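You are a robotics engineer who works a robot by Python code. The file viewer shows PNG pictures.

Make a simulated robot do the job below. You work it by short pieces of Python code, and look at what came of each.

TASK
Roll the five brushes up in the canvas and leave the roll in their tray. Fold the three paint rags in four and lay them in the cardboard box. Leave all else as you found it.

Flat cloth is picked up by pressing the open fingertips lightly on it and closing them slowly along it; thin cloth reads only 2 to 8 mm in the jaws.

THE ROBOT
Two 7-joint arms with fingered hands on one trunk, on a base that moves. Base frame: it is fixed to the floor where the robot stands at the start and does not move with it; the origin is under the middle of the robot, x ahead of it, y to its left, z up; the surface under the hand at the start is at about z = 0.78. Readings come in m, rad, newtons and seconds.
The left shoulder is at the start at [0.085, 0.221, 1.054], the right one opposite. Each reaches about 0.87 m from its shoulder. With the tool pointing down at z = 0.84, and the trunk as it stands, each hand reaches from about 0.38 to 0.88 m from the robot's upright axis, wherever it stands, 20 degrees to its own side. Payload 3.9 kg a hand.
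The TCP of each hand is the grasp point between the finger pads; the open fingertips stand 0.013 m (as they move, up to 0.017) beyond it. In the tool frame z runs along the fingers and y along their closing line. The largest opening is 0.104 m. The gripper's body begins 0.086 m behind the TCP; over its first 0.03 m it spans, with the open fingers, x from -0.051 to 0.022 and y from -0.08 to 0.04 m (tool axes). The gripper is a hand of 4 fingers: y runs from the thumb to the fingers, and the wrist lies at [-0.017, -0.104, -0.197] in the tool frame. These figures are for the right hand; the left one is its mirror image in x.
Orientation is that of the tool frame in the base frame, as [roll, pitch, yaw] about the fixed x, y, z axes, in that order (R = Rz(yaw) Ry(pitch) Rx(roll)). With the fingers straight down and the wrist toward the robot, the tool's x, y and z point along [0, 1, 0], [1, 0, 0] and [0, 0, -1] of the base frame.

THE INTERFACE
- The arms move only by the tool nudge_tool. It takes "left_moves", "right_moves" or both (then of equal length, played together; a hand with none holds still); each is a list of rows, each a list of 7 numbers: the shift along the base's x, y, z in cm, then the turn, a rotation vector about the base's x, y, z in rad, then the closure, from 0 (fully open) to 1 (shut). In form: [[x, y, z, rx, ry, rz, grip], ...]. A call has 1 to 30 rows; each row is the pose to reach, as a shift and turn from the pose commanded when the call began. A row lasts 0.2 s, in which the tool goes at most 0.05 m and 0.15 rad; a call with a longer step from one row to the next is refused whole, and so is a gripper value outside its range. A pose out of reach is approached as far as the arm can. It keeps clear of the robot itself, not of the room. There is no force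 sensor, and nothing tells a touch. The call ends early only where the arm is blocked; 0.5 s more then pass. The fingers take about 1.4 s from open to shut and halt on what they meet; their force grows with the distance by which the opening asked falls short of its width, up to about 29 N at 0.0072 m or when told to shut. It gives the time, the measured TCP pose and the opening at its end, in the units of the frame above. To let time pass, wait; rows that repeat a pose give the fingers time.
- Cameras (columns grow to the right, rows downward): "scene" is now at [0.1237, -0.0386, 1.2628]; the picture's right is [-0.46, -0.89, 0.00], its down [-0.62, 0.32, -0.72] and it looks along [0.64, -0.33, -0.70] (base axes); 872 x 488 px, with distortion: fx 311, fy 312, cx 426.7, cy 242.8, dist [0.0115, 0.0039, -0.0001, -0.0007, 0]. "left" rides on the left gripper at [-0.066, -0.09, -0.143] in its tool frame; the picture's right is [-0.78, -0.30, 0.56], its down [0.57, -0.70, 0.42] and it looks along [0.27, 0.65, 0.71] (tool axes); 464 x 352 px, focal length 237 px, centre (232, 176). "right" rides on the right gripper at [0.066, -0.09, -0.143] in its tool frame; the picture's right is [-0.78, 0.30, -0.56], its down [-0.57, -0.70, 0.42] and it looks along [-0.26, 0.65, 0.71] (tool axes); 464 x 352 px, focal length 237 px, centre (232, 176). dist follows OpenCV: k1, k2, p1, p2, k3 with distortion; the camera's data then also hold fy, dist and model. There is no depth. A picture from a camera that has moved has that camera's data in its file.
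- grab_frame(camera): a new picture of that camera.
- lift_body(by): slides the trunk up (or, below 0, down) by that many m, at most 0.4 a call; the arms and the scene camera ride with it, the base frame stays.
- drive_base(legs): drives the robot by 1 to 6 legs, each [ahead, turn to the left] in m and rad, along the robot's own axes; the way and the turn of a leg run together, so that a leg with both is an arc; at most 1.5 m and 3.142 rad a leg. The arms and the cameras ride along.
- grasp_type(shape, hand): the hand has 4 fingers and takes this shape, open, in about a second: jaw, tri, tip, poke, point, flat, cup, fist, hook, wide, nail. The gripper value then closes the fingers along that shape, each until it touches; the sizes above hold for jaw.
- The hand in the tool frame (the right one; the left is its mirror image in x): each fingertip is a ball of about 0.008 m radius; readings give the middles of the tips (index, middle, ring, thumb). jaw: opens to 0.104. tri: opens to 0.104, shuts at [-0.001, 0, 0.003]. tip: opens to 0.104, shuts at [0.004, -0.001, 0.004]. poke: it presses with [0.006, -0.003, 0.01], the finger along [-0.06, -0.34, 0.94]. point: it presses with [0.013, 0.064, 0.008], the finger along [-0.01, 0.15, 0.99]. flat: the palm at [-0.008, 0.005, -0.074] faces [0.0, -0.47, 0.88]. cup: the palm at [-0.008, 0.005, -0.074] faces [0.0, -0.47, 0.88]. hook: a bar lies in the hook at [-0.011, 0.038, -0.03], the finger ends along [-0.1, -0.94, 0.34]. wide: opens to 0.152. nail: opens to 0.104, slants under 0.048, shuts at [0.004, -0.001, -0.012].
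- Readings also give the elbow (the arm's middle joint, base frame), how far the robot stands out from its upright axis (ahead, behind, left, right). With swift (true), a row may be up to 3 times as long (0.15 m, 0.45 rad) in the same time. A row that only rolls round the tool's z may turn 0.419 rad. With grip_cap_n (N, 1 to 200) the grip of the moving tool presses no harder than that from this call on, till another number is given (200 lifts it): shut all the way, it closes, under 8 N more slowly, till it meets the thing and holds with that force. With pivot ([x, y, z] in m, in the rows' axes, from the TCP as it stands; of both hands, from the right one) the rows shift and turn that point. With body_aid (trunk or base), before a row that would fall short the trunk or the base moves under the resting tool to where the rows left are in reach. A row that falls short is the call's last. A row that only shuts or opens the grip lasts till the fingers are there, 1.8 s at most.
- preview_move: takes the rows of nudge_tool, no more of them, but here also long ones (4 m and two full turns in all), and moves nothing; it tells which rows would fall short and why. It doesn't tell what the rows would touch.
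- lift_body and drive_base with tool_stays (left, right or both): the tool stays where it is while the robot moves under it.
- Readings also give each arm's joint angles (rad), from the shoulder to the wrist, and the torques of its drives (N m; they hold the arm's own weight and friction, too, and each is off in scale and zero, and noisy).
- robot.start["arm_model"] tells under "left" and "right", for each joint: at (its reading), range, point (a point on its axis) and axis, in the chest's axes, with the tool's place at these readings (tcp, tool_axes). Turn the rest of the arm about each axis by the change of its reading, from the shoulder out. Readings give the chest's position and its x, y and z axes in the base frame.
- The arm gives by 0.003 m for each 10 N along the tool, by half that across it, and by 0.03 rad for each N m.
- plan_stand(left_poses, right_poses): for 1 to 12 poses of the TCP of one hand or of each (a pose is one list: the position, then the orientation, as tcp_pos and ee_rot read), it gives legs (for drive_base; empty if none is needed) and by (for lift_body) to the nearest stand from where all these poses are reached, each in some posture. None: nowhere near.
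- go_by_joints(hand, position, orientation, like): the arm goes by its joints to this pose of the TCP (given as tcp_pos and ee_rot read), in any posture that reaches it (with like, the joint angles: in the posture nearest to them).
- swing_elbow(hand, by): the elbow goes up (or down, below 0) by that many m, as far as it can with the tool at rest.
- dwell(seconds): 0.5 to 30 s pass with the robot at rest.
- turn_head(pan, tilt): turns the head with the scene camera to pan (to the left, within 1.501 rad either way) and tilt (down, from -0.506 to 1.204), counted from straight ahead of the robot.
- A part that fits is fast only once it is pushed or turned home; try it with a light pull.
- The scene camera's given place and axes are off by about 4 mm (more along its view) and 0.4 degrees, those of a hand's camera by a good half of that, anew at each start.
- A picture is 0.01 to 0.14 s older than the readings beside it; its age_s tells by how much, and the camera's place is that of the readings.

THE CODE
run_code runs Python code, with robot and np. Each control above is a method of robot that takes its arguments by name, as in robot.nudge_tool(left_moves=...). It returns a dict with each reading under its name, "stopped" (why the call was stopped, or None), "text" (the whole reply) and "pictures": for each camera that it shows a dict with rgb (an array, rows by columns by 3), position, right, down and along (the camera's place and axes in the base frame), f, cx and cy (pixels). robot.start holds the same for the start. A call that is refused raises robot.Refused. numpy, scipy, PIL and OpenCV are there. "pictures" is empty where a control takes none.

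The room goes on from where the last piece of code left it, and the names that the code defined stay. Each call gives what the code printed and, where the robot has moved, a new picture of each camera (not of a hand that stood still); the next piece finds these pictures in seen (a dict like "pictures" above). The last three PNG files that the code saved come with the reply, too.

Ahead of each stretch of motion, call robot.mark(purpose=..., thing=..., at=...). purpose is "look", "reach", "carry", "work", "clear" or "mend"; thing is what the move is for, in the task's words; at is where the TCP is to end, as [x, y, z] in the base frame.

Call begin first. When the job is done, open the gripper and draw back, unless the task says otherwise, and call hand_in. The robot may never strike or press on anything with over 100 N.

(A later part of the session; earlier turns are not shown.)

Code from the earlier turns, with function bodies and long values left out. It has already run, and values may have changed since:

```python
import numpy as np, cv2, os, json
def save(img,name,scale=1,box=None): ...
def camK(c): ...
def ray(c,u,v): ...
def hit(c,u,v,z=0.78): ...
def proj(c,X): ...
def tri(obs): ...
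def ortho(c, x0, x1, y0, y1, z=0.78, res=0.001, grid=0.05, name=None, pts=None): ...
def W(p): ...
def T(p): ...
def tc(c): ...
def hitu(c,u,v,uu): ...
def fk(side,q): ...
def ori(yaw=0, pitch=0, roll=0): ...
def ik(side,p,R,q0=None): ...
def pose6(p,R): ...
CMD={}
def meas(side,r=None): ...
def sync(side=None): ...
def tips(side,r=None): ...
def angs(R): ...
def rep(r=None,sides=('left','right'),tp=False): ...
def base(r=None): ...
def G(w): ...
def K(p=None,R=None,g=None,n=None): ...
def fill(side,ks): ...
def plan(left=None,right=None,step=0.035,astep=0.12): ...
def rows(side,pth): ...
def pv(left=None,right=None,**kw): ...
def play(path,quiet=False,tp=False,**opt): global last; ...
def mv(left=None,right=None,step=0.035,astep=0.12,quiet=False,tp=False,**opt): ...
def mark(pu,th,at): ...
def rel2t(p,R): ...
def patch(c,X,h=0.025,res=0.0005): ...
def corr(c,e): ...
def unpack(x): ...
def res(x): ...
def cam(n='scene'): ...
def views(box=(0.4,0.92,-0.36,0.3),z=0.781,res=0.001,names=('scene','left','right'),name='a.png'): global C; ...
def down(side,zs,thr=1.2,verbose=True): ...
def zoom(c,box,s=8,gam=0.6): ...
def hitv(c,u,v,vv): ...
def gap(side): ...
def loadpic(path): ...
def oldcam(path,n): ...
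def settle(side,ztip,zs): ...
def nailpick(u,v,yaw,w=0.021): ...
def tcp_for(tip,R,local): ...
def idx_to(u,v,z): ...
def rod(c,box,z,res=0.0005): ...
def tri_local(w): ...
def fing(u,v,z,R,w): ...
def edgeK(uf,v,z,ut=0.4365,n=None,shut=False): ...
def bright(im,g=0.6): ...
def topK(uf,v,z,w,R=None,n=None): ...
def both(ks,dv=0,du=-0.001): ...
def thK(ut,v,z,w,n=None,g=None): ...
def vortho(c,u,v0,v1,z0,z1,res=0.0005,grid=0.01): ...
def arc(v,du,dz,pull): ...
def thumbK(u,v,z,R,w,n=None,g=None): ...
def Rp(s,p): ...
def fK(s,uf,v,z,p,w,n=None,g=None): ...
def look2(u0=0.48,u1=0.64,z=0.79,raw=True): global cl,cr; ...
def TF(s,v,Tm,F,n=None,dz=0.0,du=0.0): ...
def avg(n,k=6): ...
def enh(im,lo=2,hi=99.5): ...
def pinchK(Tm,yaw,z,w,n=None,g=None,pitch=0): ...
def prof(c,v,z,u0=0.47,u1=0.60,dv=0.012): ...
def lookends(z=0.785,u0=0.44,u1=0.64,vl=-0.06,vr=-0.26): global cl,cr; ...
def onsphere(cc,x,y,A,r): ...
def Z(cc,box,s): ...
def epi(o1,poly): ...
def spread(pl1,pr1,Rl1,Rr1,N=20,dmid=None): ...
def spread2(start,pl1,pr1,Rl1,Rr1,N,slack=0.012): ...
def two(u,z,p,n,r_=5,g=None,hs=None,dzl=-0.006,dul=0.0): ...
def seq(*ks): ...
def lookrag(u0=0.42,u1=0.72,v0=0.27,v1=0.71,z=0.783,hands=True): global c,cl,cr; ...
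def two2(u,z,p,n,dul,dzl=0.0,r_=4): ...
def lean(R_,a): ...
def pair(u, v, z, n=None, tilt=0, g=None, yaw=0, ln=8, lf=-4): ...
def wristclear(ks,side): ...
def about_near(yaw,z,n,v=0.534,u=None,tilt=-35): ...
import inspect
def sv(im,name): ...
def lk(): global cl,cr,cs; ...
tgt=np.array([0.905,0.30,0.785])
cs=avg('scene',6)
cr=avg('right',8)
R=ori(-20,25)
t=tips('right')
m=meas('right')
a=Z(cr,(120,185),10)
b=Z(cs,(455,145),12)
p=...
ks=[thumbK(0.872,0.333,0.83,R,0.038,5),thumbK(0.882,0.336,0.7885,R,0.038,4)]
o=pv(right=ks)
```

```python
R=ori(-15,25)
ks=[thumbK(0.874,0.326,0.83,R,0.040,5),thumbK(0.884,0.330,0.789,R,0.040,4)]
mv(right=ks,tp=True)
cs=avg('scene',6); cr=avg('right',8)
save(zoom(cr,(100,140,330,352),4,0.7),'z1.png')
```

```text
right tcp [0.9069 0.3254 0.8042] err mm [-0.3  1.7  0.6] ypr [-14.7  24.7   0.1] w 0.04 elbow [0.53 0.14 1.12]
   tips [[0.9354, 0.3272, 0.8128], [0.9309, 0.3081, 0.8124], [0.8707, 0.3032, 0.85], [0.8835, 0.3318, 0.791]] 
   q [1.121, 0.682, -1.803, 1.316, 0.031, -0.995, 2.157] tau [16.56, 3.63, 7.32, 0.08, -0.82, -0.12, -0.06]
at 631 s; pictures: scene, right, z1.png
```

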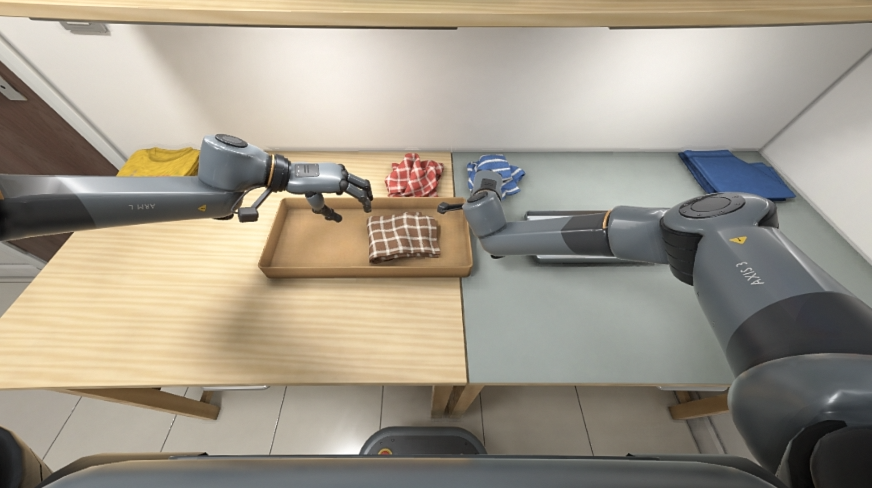

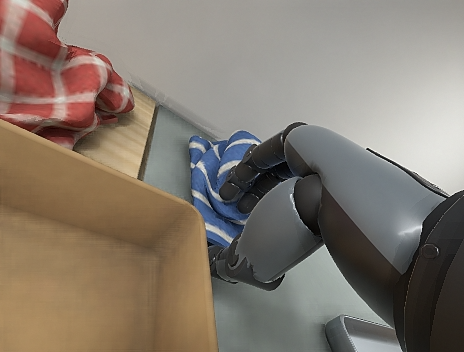

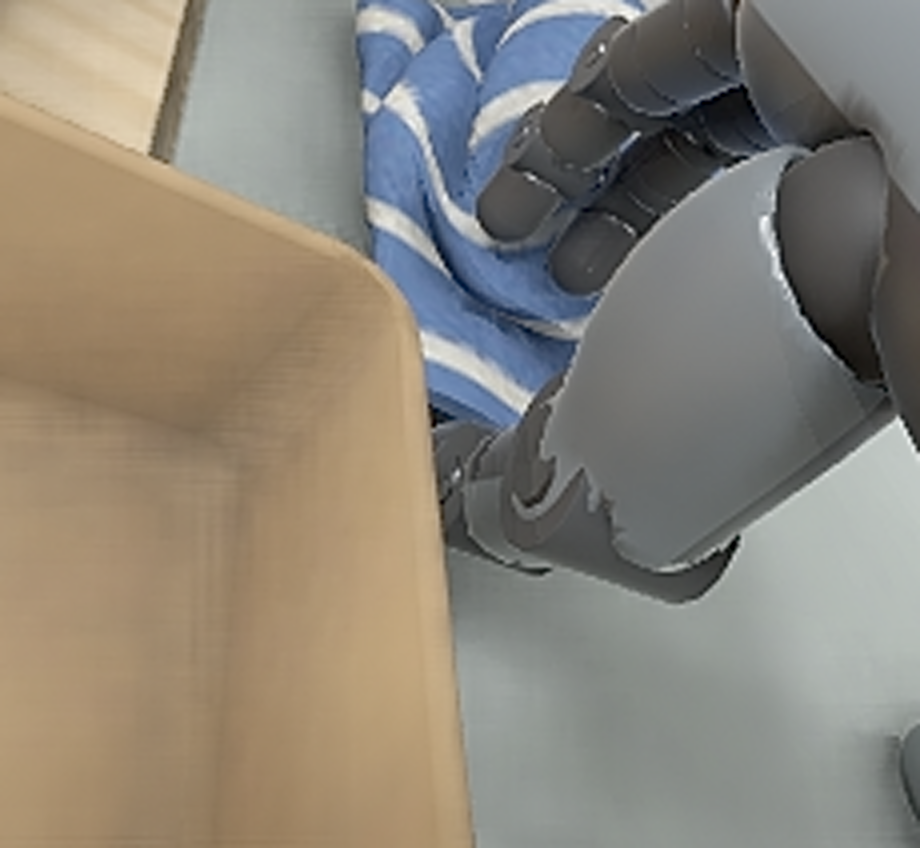

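```python
R=ori(-15,6)
ks=[thumbK(0.888,0.327,0.7868,R,0.036,3),thumbK(0.897,0.325,0.7868,R,0.018,4),thumbK(0.906,0.323,0.7868,R,0.0,5),K(None,None,1.0,2)]
mv(right=ks,tp=True)
p=CMD['right'][0]
mv(right=[K(p+[-0.005,-0.005,0.03],ori(-15,10),None,3)])
cs=avg('scene',6); cr=avg('right',8)
save(zoom(cr,(100,140,330,352),4,0.7),'z1.png')
```

```text
right tcp [0.9159 0.3236 0.7988] err mm [2.5 2.5 8.2] ypr [-15.1   6.6   0.6] w 0.0068 elbow [0.54 0.15 1.14]
   tips [[0.9313, 0.3273, 0.7966], [0.9247, 0.3098, 0.7963], [0.8958, 0.2974, 0.8614], [0.9133, 0.3253, 0.7989]] 
   q [1.213, 0.665, -1.775, 1.243, 0.55, -0.817, 1.803] tau [10.5, 2.09, 2.84, 2.18, 0.69, 0.18, -0.54]
right tcp [0.9091 0.3179 0.8222] err mm [0.7 1.9 1.6] ypr [-14.9   9.7   0.2] w 0.0036 elbow [0.54 0.13 1.16]
at 635 s; pictures: scene, right, z1.png
```

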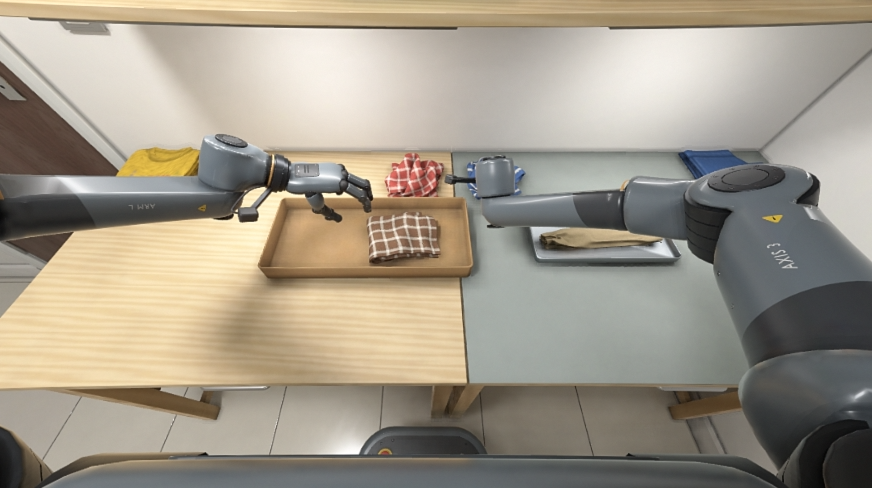

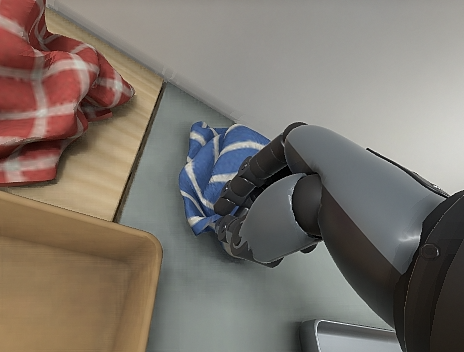

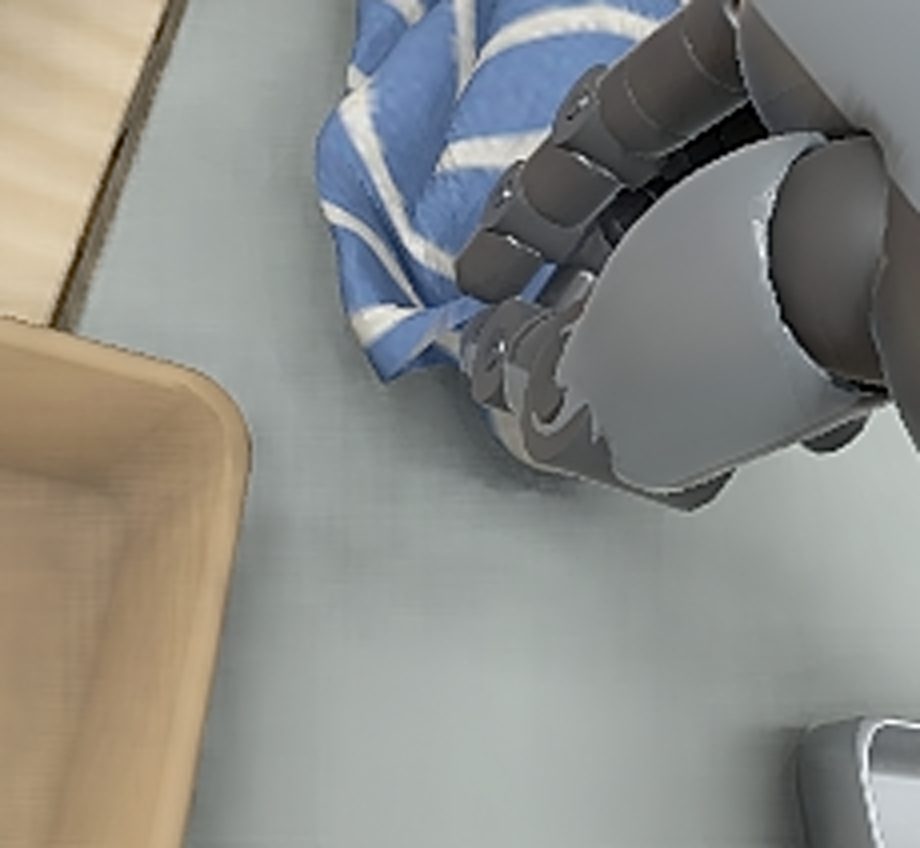

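```python
kr=[K([0.885,0.305,0.90],ori(-8,18),None,4),K([0.84,0.295,1.00],ori(5,35),None,5),K([0.785,0.29,1.10],ori(20,55),None,6)]
kl=[K([0.74,0.68,0.97],ori(-60,25),None,7),K([0.74,0.70,1.0],ori(-50,30),None,8)]
o=pv(right=kr,left=kl); print(o['text'][:30]); print(wristclear(kr,'right').min())
if 'every row' in o['text']:
    mark('carry','blue rag',[0.64,0.40,1.16])
    mv(right=kr,left=kl)
    cs=avg('scene',4); cr=avg('right',4); cl=avg('left',4)
```

```text
Traceback (most recent call last):
  File "code210", line 3, in <module>
    o=pv(right=kr,left=kl); print(o['text'][:30]); print(wristclear(kr,'right').min())
  File "code7", line 57, in pv
    path=plan(left,right,**kw)
  File "code7", line 39, in plan
    nk=len(next(iter(F.values())));assert all(len(f)==nk for f in F.values())
                                          ~~~^^^^^^^^^^^^^^^^^^^^^^^^^^^^^^^^
AssertionError
at 635 s; pictures: none, as the robot has not moved
```

```python
kl=[K([0.74,0.64,0.945],ori(-70,22),None,4),K([0.74,0.67,0.97],ori(-60,25),None,5),K([0.74,0.70,1.0],ori(-50,30),None,6)]
o=pv(right=kr,left=kl); print(o['text'][:30]); print(wristclear(kr,'right').min())
if 'every row' in o['text']:
    mark('carry','blue rag',[0.64,0.40,1.16])
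    mv(right=kr,left=kl)
    cs=avg('scene',4); cr=avg('right',4); cl=avg('left',4)
```

```text
every row is in reach
left fingertips at the last pose, as now bent (base frame): [[0.883, 0.492, 1.012], [0.902, 0.5, 1.012], [0.89, 0.566, 1.042], [0.866, 0.548, 0.979]]
right fingertips at the last pose, as now bent (base frame): [[0.84, 0.12, 1.108], [0.843, 0.101, 1.108], [0.78, 0.074, 1.134], [0.829, 0.112, 1.098]]
every row is in reach
left fin
0.201
left tcp [0.742  0.7024 0.9971] err mm [ 2.   2.4 -2.9] ypr [-49.8  29.8  -0.1] w 0.0495 elbow [0.33 0.98 1.26]
right tcp [0.7849 0.2894 1.1004] err mm [-0.1 -0.6  0.4] ypr [20.5 54.6  0.1] w 0.0035 elbow [ 0.36 -0.02  1.27]
at 640 s; pictures: scene, right, left
```

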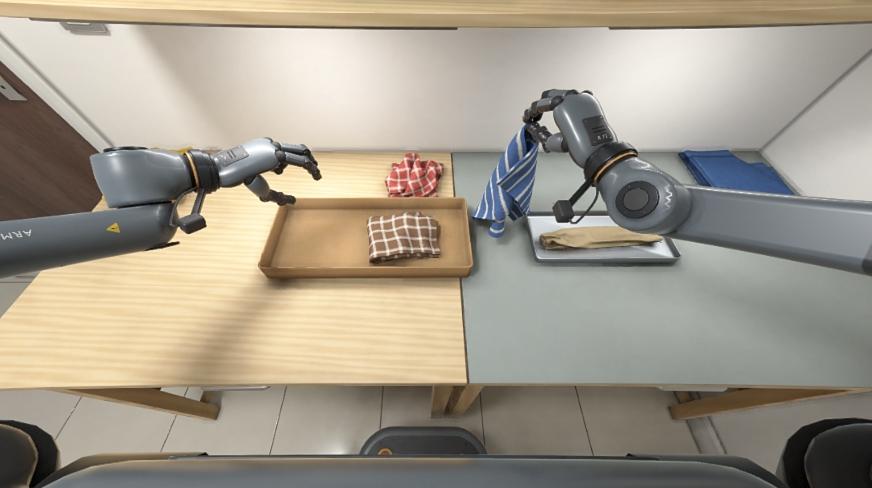

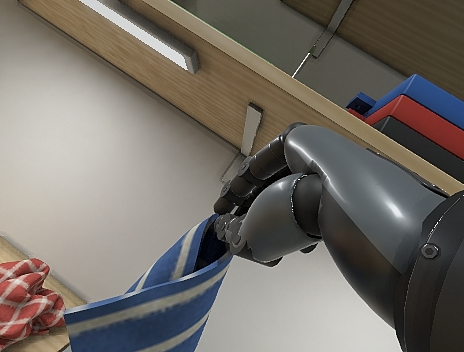

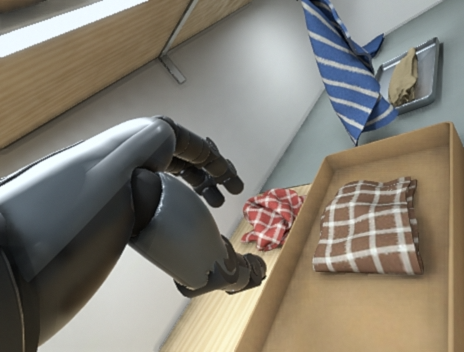

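```python
r=robot.drive_base(legs=[[-0.14,0]]); last=r; print(r['stopped']); sync(); print(base())
print(CMD['right'][0],CMD['left'][0])
kr=[K([0.635,0.31,1.14],ori(20,58),None,3),K([0.625,0.38,1.15],ori(15,60),None,5)]
o=pv(right=kr); print(o['text'][:30])
if 'every row' in o['text']:
    mv(right=kr)
    cs=avg('scene',4); cr=avg('right',4); cl=avg('left',4)
    save(cl['rgb'],'l.png',2)
```

```text
None
[0.0514 0.4716 0.0014]
[0.6423 0.2883 1.1001] [0.5987 0.7015 0.9994]
every row is in reach
right fingertips at the last pose, as now bent (base frame): [[0.703, 0.241, 1.158], [0.704, 0.222, 1.158], [0.636, 0.2, 1.178], [0.691, 0.233, 1.148]]
every row is in reach
right fi
right tcp [0.6244 0.3798 1.1495] err mm [-0.6 -0.2 -0.5] ypr [14.9 59.8 -0.4] w 0.0035 elbow [ 0.28 -0.    1.24]
at 647 s; pictures: scene, right, left, l.png
```

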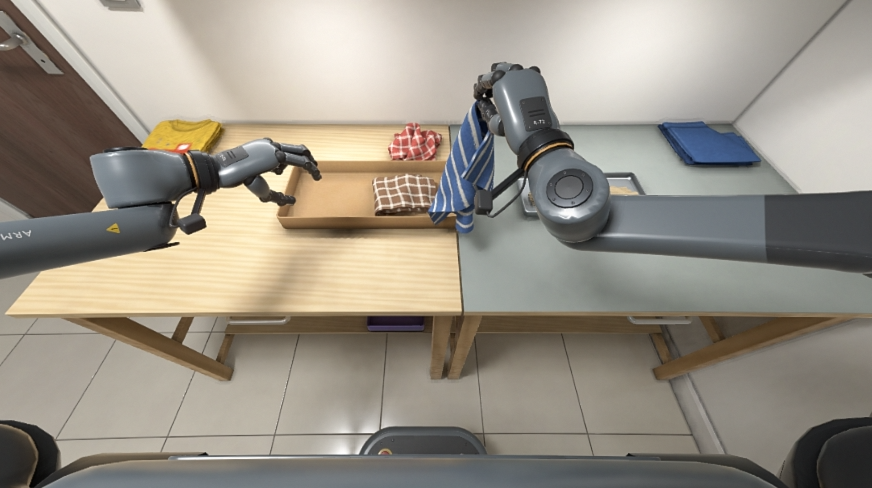

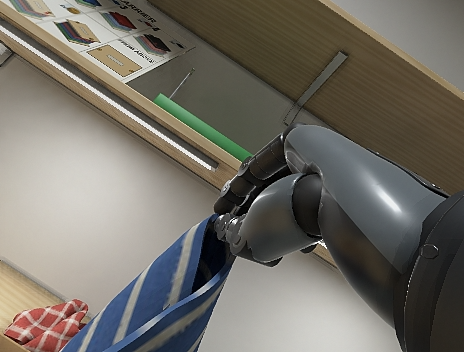

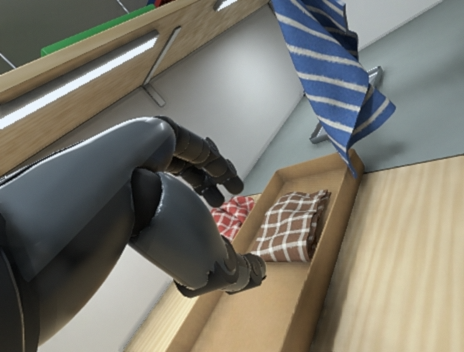

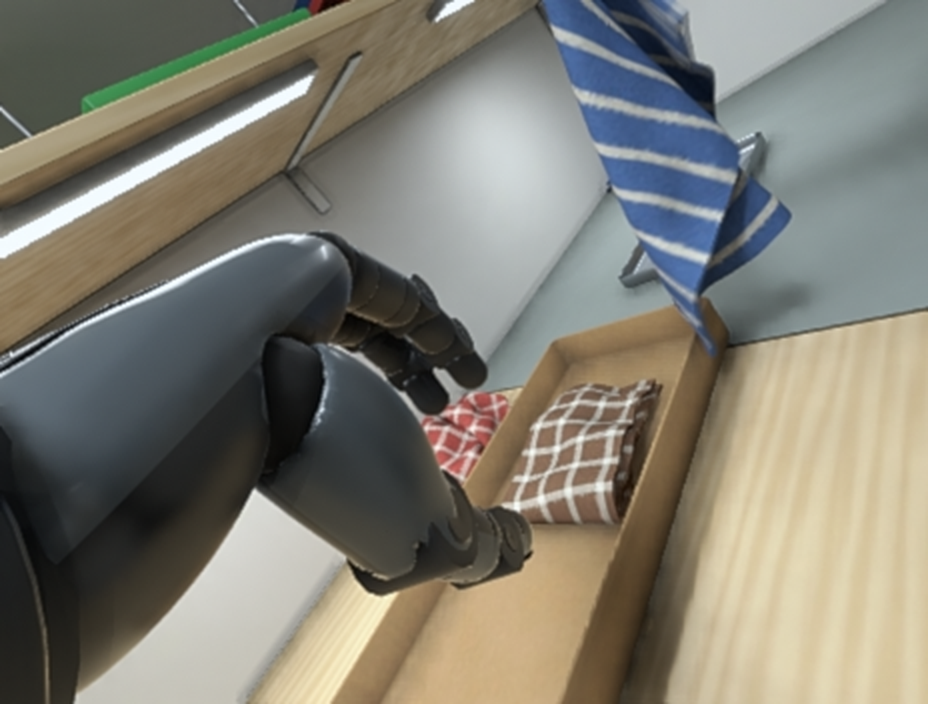

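```python
cs=avg('scene',6); cl=avg('left',6); cr=avg('right',4)
save(zoom(cs,(415,85,515,245),6,0.6),'z1.png')
save(zoom(cl,(260,0,410,190),5,0.6),'z2.png')
```

```text
at 650 s; pictures: z1.png, z2.png
```

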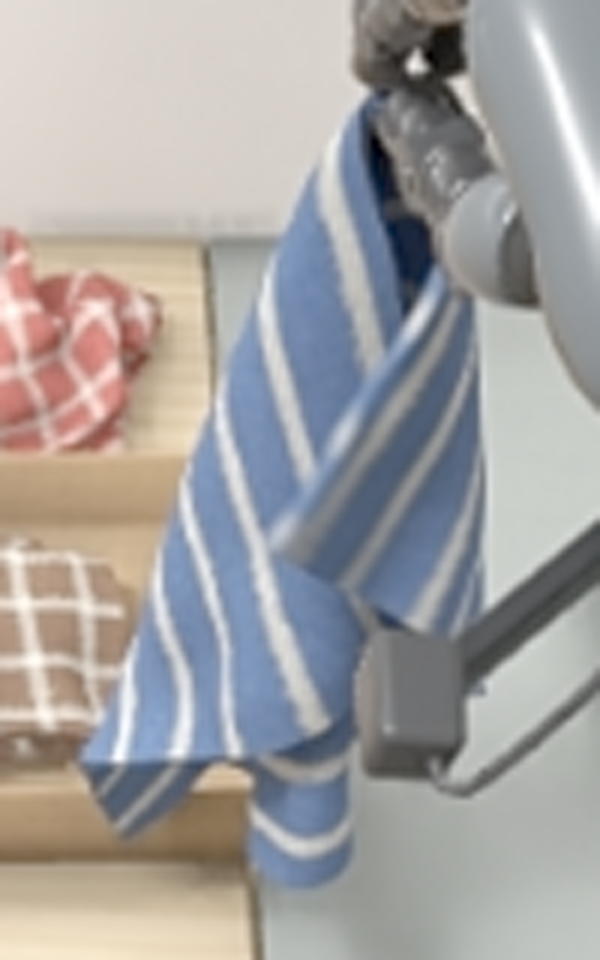

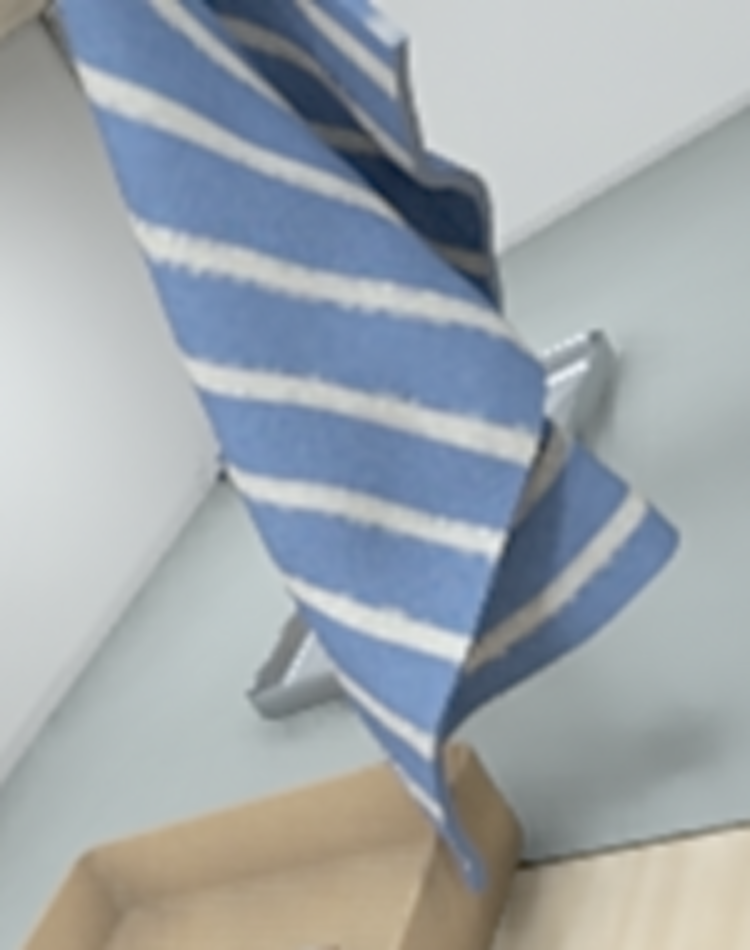

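```python
a=Z(cs,(415,85),6); b=Z(cl,(260,0),5)
P=meas('right')[0]
for n,p,q in [('A',(272,545),(407,38)),('B',(352,712),(546,380)),('C',(125,840),(480,890)),('loop',(300,885),(680,540)),('A-low',(350,590),(422,165))]:
    X,e=tri([a(*p),b(*q)]); print(n,X,e[0].round(4),np.linalg.norm(X-P).round(3))
save(zoom(cr,(20,190,260,352),4,0.6),'z3.png')
```

```text
Traceback (most recent call last):
  File "code214", line 4, in <module>
    X,e=tri([a(*p),b(*q)]); print(n,X,e[0].round(4),np.linalg.norm(X-P).round(3))
                                      ^^^^^^^^^^
AttributeError: 'float' object has no attribute 'round'
at 650 s; pictures: none, as the robot has not moved
```

```python
def TR(L,a,b,P=None):
    out={}
    for n,p,q in L:
        X,e=tri([a(*p),b(*q)]); out[n]=X
        print(n,X,round(e[0],4),'' if P is None else round(float(np.linalg.norm(X-P)),3))
    return out
pts=TR([('A',(272,545),(407,38)),('B',(352,712),(546,380)),('C',(125,840),(480,890)),('loop',(300,885),(680,540)),('A-low',(350,590),(422,165))],a,b,P)
save(zoom(cr,(20,190,260,352),4,0.6),'z3.png')
```

```text
A [0.568  0.412  1.0531] 0.0007 0.116
B [0.5931 0.3746 0.9507] 0.0058 0.201
C [0.6549 0.4454 0.8149] 0.0003 0.342
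loop [0.5748 0.3867 0.8879] 0.0014 0.266
A-low [0.5862 0.3849 1.0211] 0.0009 0.134
at 650 s; pictures: z3.png
```

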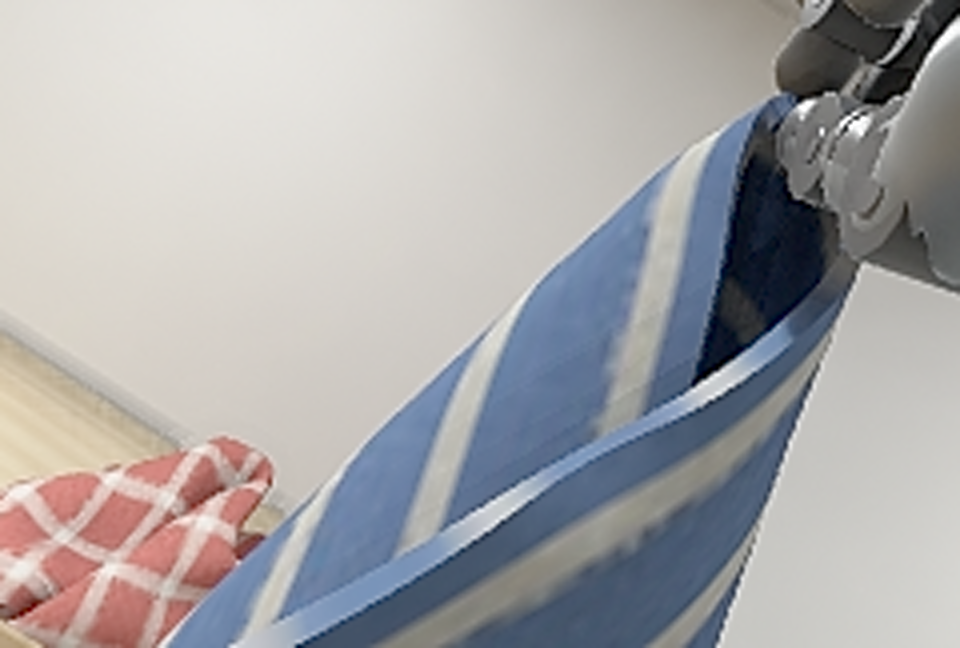

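```python
A=pts['A']
for yaw in (0,15,30):
    R=ori(yaw,0,-80)
    print(yaw,R.T.round(2).tolist())
    ks=[K(A-0.07*R[:,2],R,G(0.034),12),K(A+0.02*R[:,2],R,None,4)]
    o=pv(left=ks); print(o['text'][:200])
```

```text
0 [[0.0, 0.17, -0.98], [1.0, 0.0, 0.0], [0.0, -0.98, -0.17]]
every row is in reach
left fingertips at the last pose, as now bent (base frame): [[0.67, 0.245, 1.058], [0.672, 0.248, 1.037], [0.646, 0.316, 1.029], [0.607, 0.262, 1.047]]
every row is in reach
left fingertips at the last pose, as now bent (base frame): [[0.67, 0.245, 1.058], [0.672, 0.248, 1.037], [0.646, 0.316, 1.029], [0.607, 0.262, 1.047]]
15 [[-0.04, 0.17, -0.98], [0.97, 0.26, 0.0], [0.25, -0.95, -0.17]]
every row is in reach
left fingertips at the last pose, as now bent (base frame): [[0.678, 0.253, 1.058], [0.679, 0.256, 1.037], [0.636, 0.315, 1.029], [0.612, 0.253, 1.047]]
every row is in reach
left fingertips at the last pose, as now bent (base frame): [[0.678, 0.253, 1.058], [0.679, 0.256, 1.037], [0.636, 0.315, 1.029], [0.612, 0.253, 1.047]]
30 [[-0.09, 0.15, -0.98], [0.87, 0.5, -0.0], [0.49, -0.85, -0.17]]
left hand would fall short: row 11, 12, 13, 14, 15, 16 (row 11: joint 4, 5 at its end (1 is at the shoulder); short by 0.021 m and 0.14 rad; another posture of the arm reaches the last pose; with body_aid the robot looks for a place from which the rows are in reach)
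left fingertips at the last pose, as now bent (base frame): [[0.683, 0.262, 1.058], [0.683, 0.266, 1.037], [0.627, 0.312, 1.029], [0.619, 0.245, 1.047]]
left hand would fall short: row 11, 12, 13, 14, 15, 16 (row 11: joint 4, 5 at its end (1 is at the shoulder); short by 0.021 m and 0.14 rad; another posture of the arm reaches the last pose; with body
at 650 s; pictures: scene
```

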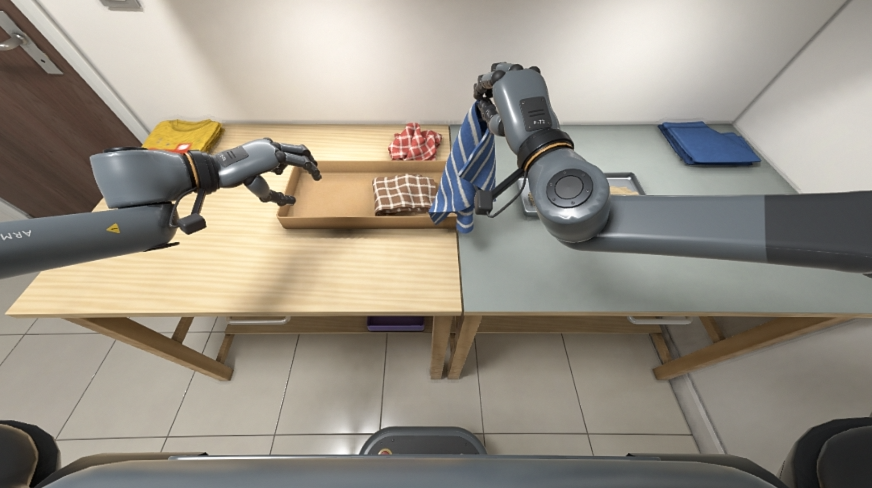

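```python
R=ori(15,0,-80)
mark('reach','blue rag corner',[0.576,0.394,1.05])
ks=[K(A-0.06*R[:,2]+[0,0,-0.005],R,G(0.034),13)]
mv(left=ks,tp=True)
cs=avg('scene',6); cl=avg('left',6); cr=avg('right',4)
save(zoom(cs,(395,85,515,245),6,0.6),'z1.png')
save(zoom(cl,(180,60,464,352),3,0.6),'z2.png')
```

```text
left tcp [0.552  0.4695 1.0563] err mm [-0.7  0.4 -2.2] ypr [ 15.7  -0.5 -79.9] w 0.0329 elbow [0.11 0.75 0.93]
   tips [[0.5778, 0.4703, 1.064], [0.5771, 0.4742, 1.045], [0.5292, 0.5232, 1.0363], [0.528, 0.46, 1.0557]] 
   q [-0.126, 0.234, -0.504, 2.351, 0.276, -0.696, 1.375] tau [5.3, -0.24, 2.05, 7.9, -0.46, 1.26, 0.03]
at 654 s; pictures: scene, left, z1.png, z2.png
```

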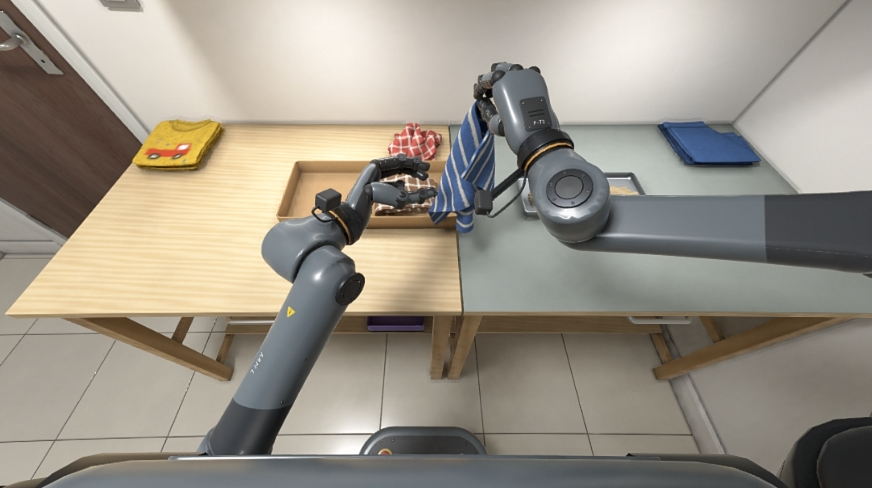

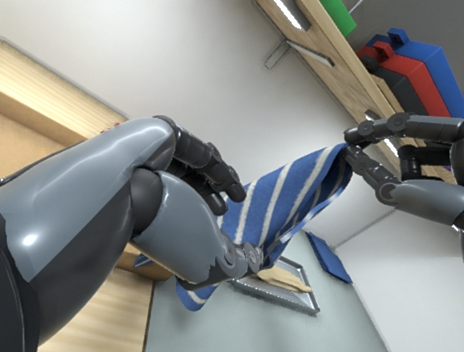

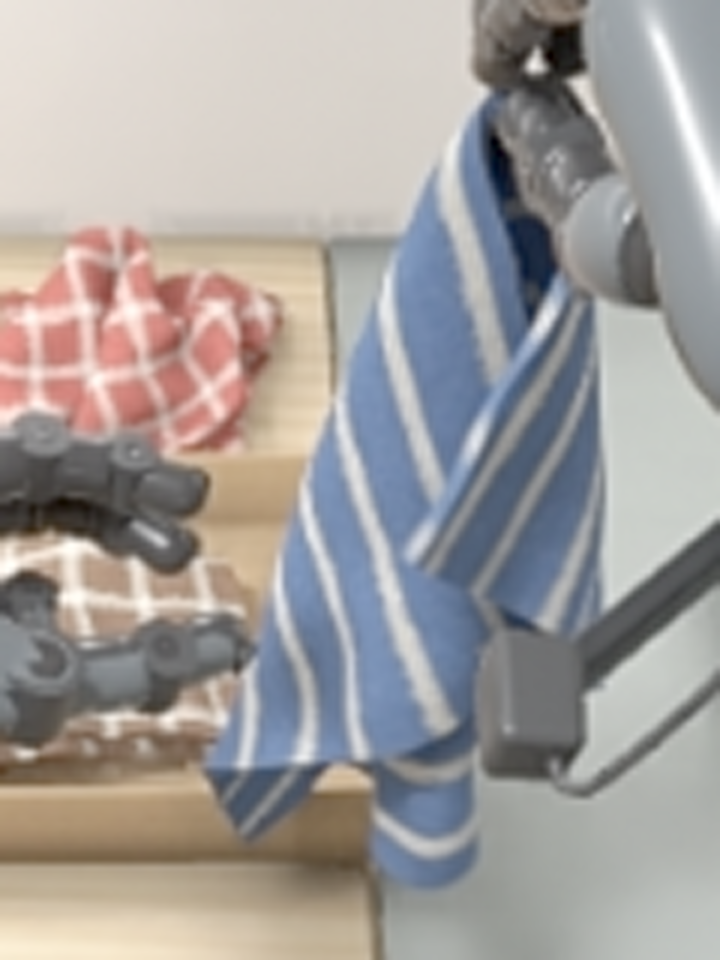

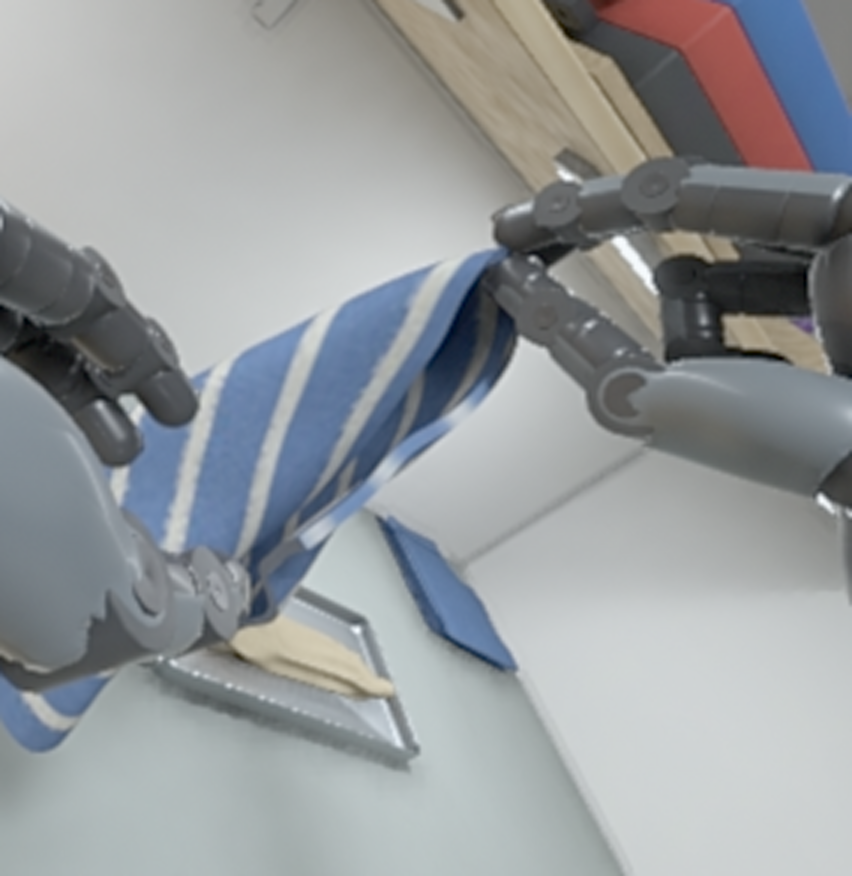

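```python
a=Z(cs,(395,85),6); b=Z(cl,(180,60),3)
P=meas('right')[0]
pts=TR([('A',(408,552),(303,543)),('low',(482,592),(262,585))],a,b,P)
# hem points by epipolar matching
hem=[b(*q) for q in [(303,543),(345,505),(385,470),(440,425),(490,385),(512,345)]]
for p in [(435,505),(470,435),(505,370),(545,300)]:
    try: print(p,epi(a(*p),hem))
    except Exception as e: print(e); break
```

```text
A [0.5637 0.4084 1.0547] 0.0006 0.116
low [0.5823 0.3817 1.0196] 0.0024 0.137
(435, 505) (array([0.5707, 0.4018, 1.0662]), 0.0)
(470, 435) (array([0.5798, 0.3935, 1.0827]), 0.0001)
(505, 370) (array([0.588 , 0.3854, 1.0973]), 0.0)
(545, 300) (array([0.5968, 0.3763, 1.1125]), 0.0)
at 654 s; pictures: none, as the robot has not moved
```

```python
A=pts['A']; d=np.array([0.63,-0.78,0])
R=ori(22,0,-80)
ks=[K(A-0.018*d+[0.003,0,0.002],R,None,4),K(A+0.022*d+[0,0,0.001],R,None,4),K(None,None,1.0,4)]
o=pv(left=ks); print(o['text'][:30])
if 'every row' in o['text']:
    mv(left=ks,tp=True)
    cs=avg('scene',6); cl=avg('left',6); cr=avg('right',4)
    save(zoom(cs,(395,85,515,245),6,0.6),'z1.png')
    save(zoom(cl,(180,60,464,352),3,0.6),'z2.png')
```

```text
every row is in reach
left fingertips at the last pose, as now bent (base frame): [[0.675, 0.253, 1.063], [0.675, 0.256, 1.043], [0.633, 0.311, 1.035], [0.624, 0.247, 1.055]]
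every row is in reach
left fin
left tcp [0.5768 0.3913 1.0539] err mm [-0.7  0.1 -1.8] ypr [ 22.2  -0.3 -79.9] w 0.0069 elbow [0.13 0.69 0.92]
   tips [[0.589, 0.3911, 1.0609], [0.5838, 0.3942, 1.0425], [0.5472, 0.4524, 1.0355], [0.5733, 0.3898, 1.0539]] 
   q [-0.019, 0.052, -0.709, 2.115, -0.262, -0.661, 1.723] tau [6.29, -4.28, 1.1, 8.04, -0.79, 1.21, 0.05]
at 662 s; pictures: scene, left, z1.png, z2.png
```

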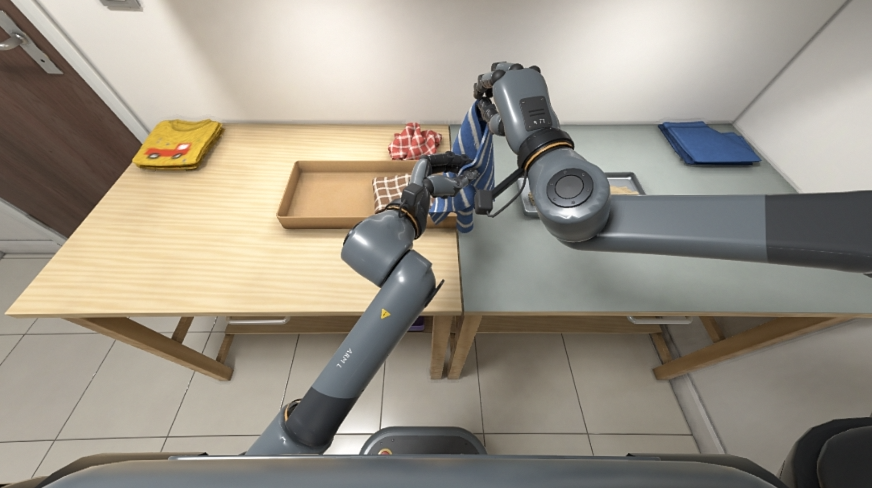

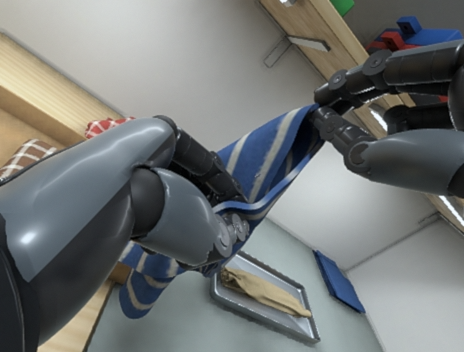

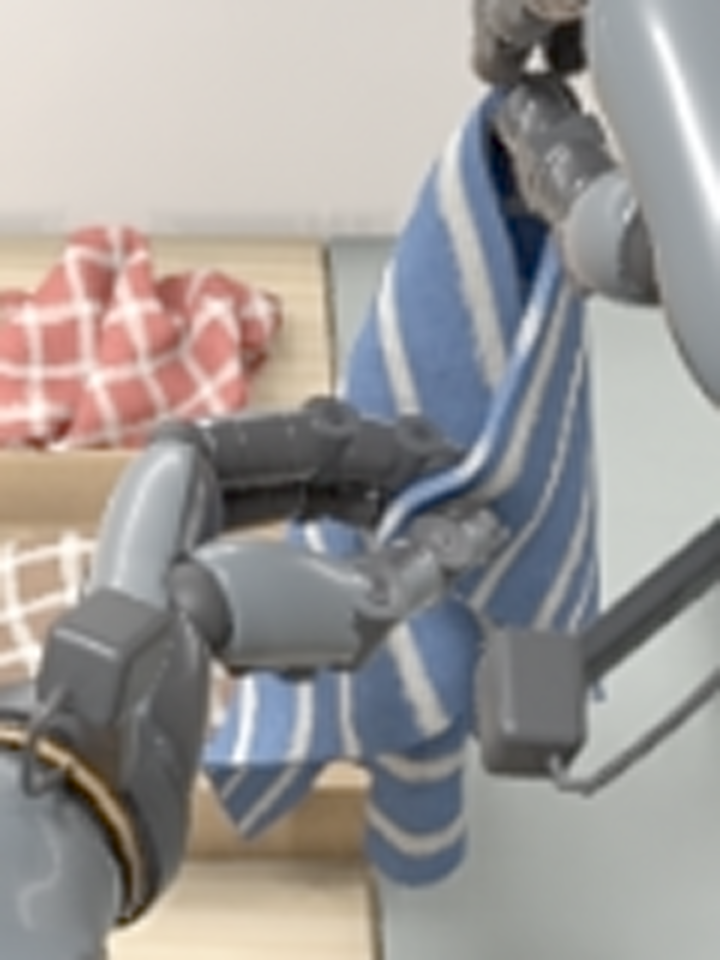

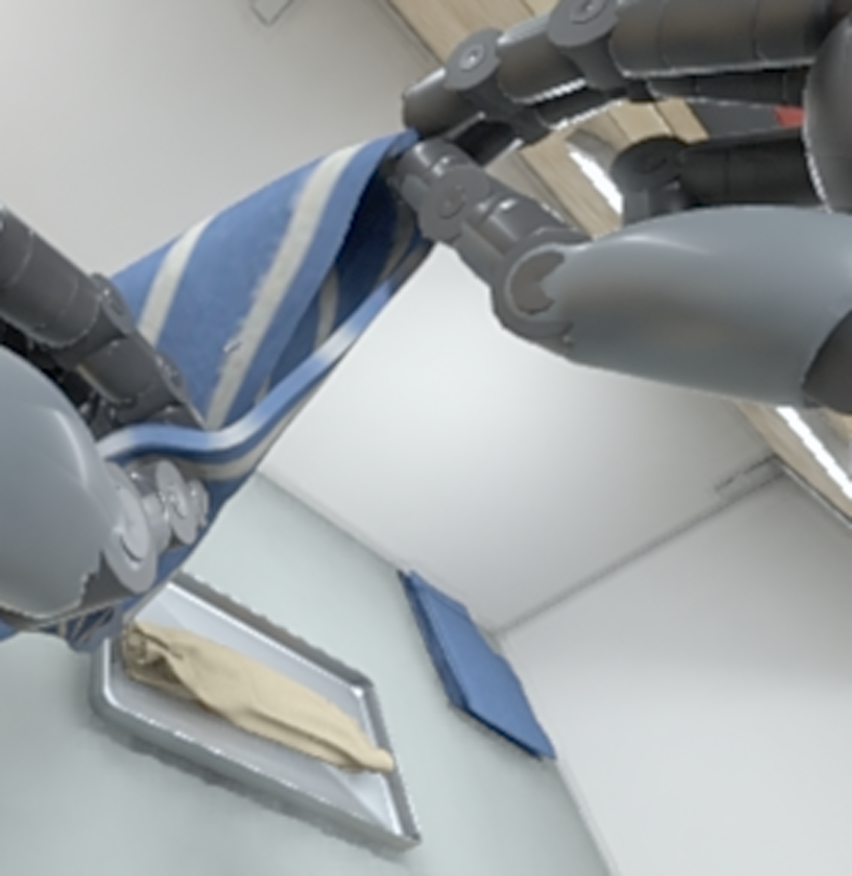

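```python
kr=[K([0.622,0.375,1.15],ori(15,58),G(0.034),3),K([0.61,0.29,1.13],ori(15,45,15),None,4),K([0.61,0.22,1.0],ori(5,5,70),None,10)]
kl=[K([0.58,0.40,1.065],ori(22,0,-80),None,3),K([0.60,0.45,1.11],ori(12,0,-78),None,4),K([0.625,0.51,1.19],ori(0,0,-70),None,10)]
o=pv(right=kr,left=kl); print(o['text'][:200])
if 'every row' in o['text']:
    mark('work','blue rag',[0.625,0.51,1.19])
    mv(right=kr,left=kl)
    cs=avg('scene',6); cl=avg('left',4); cr=avg('right',6)
    save(zoom(cs,(340,40,480,260),4,0.6),'z1.png')
    save(cr['rgb'],'r.png',2)
```

```text
every row is in reach
left fingertips at the last pose, as now bent (base frame): [[0.731, 0.351, 1.195], [0.729, 0.36, 1.178], [0.733, 0.43, 1.183], [0.718, 0.36, 1.189]]
right fingertips at the last pose, as now bent (base frame): [[0.657, 0.084, 1.006], [0.655, 0.078, 0.989], [0.623, 0.012, 0.994], [0.64, 0.081, 1.001]]
every row is in reach
left fingertips at the last pose, as now bent (base frame): [[0.731, 0.351, 1.195], [0.729, 0.36, 1.178], [0.733, 0.43, 1.183], [0.718, 0.36, 1.189]]
right fingertips at the last
left tcp [0.6244 0.5106 1.1892] err mm [-0.6  0.6 -0.8] ypr [  0.4  -0.6 -70. ] w 0.0041 elbow [0.28 0.9  1.08]
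right tcp [0.6094 0.2192 1.0001] err mm [-0.6 -0.8  0.1] ypr [ 5.4  5.1 69.9] w 0.0334 elbow [ 0.18 -0.03  1.16]
at 670 s; pictures: scene, right, left, z1.png, r.png
```

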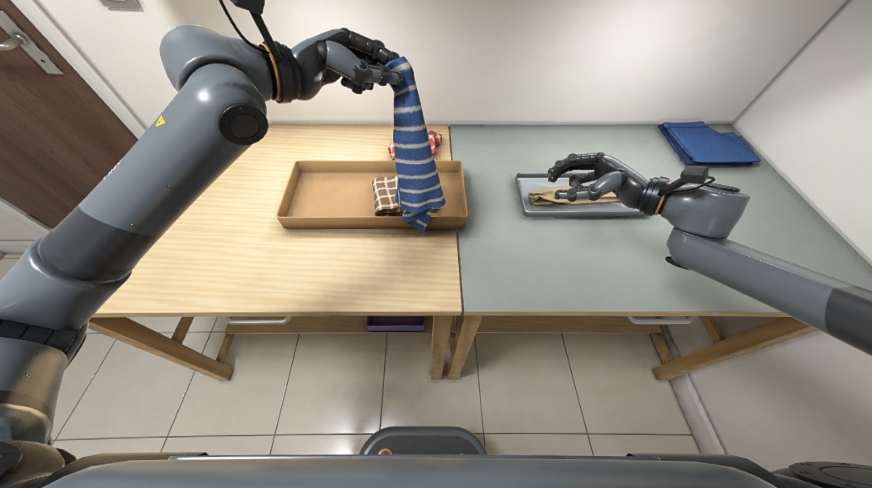

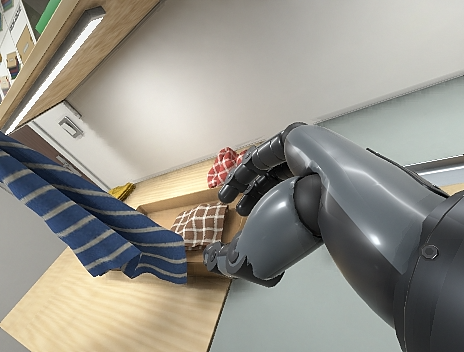

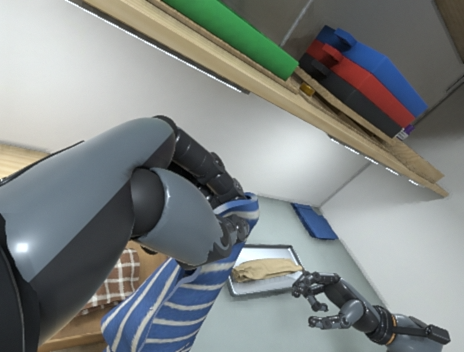

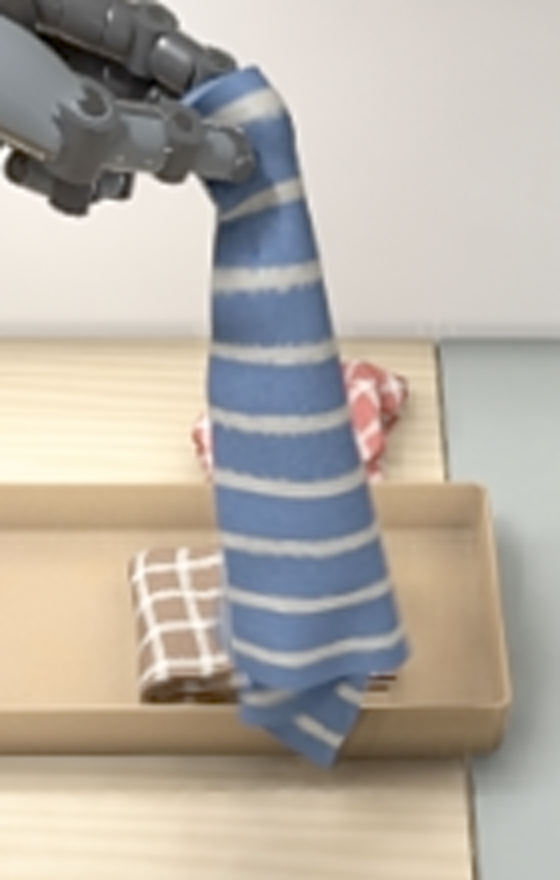

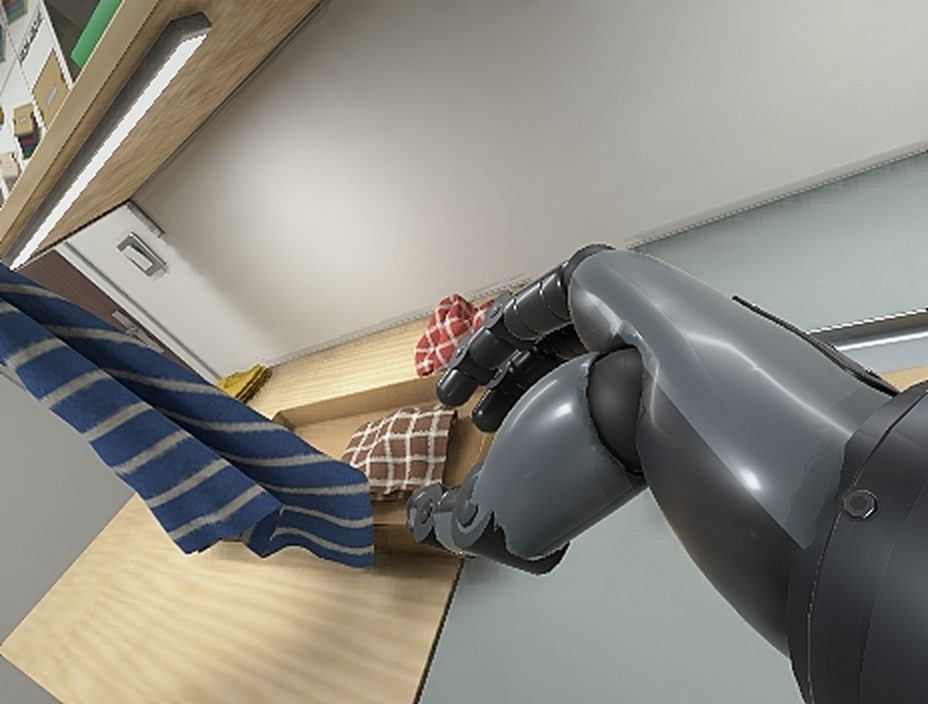

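```python
cs=avg('scene',6); cl=avg('left',6); cr=avg('right',6)
save(zoom(cs,(385,160,455,240),11,0.6),'z1.png')
save(zoom(cr,(40,190,200,300),7,0.5),'z2.png')
save(zoom(cl,(80,180,280,352),5,0.6),'z3.png')
```

```text
at 673 s; pictures: z1.png, z2.png, z3.png
```

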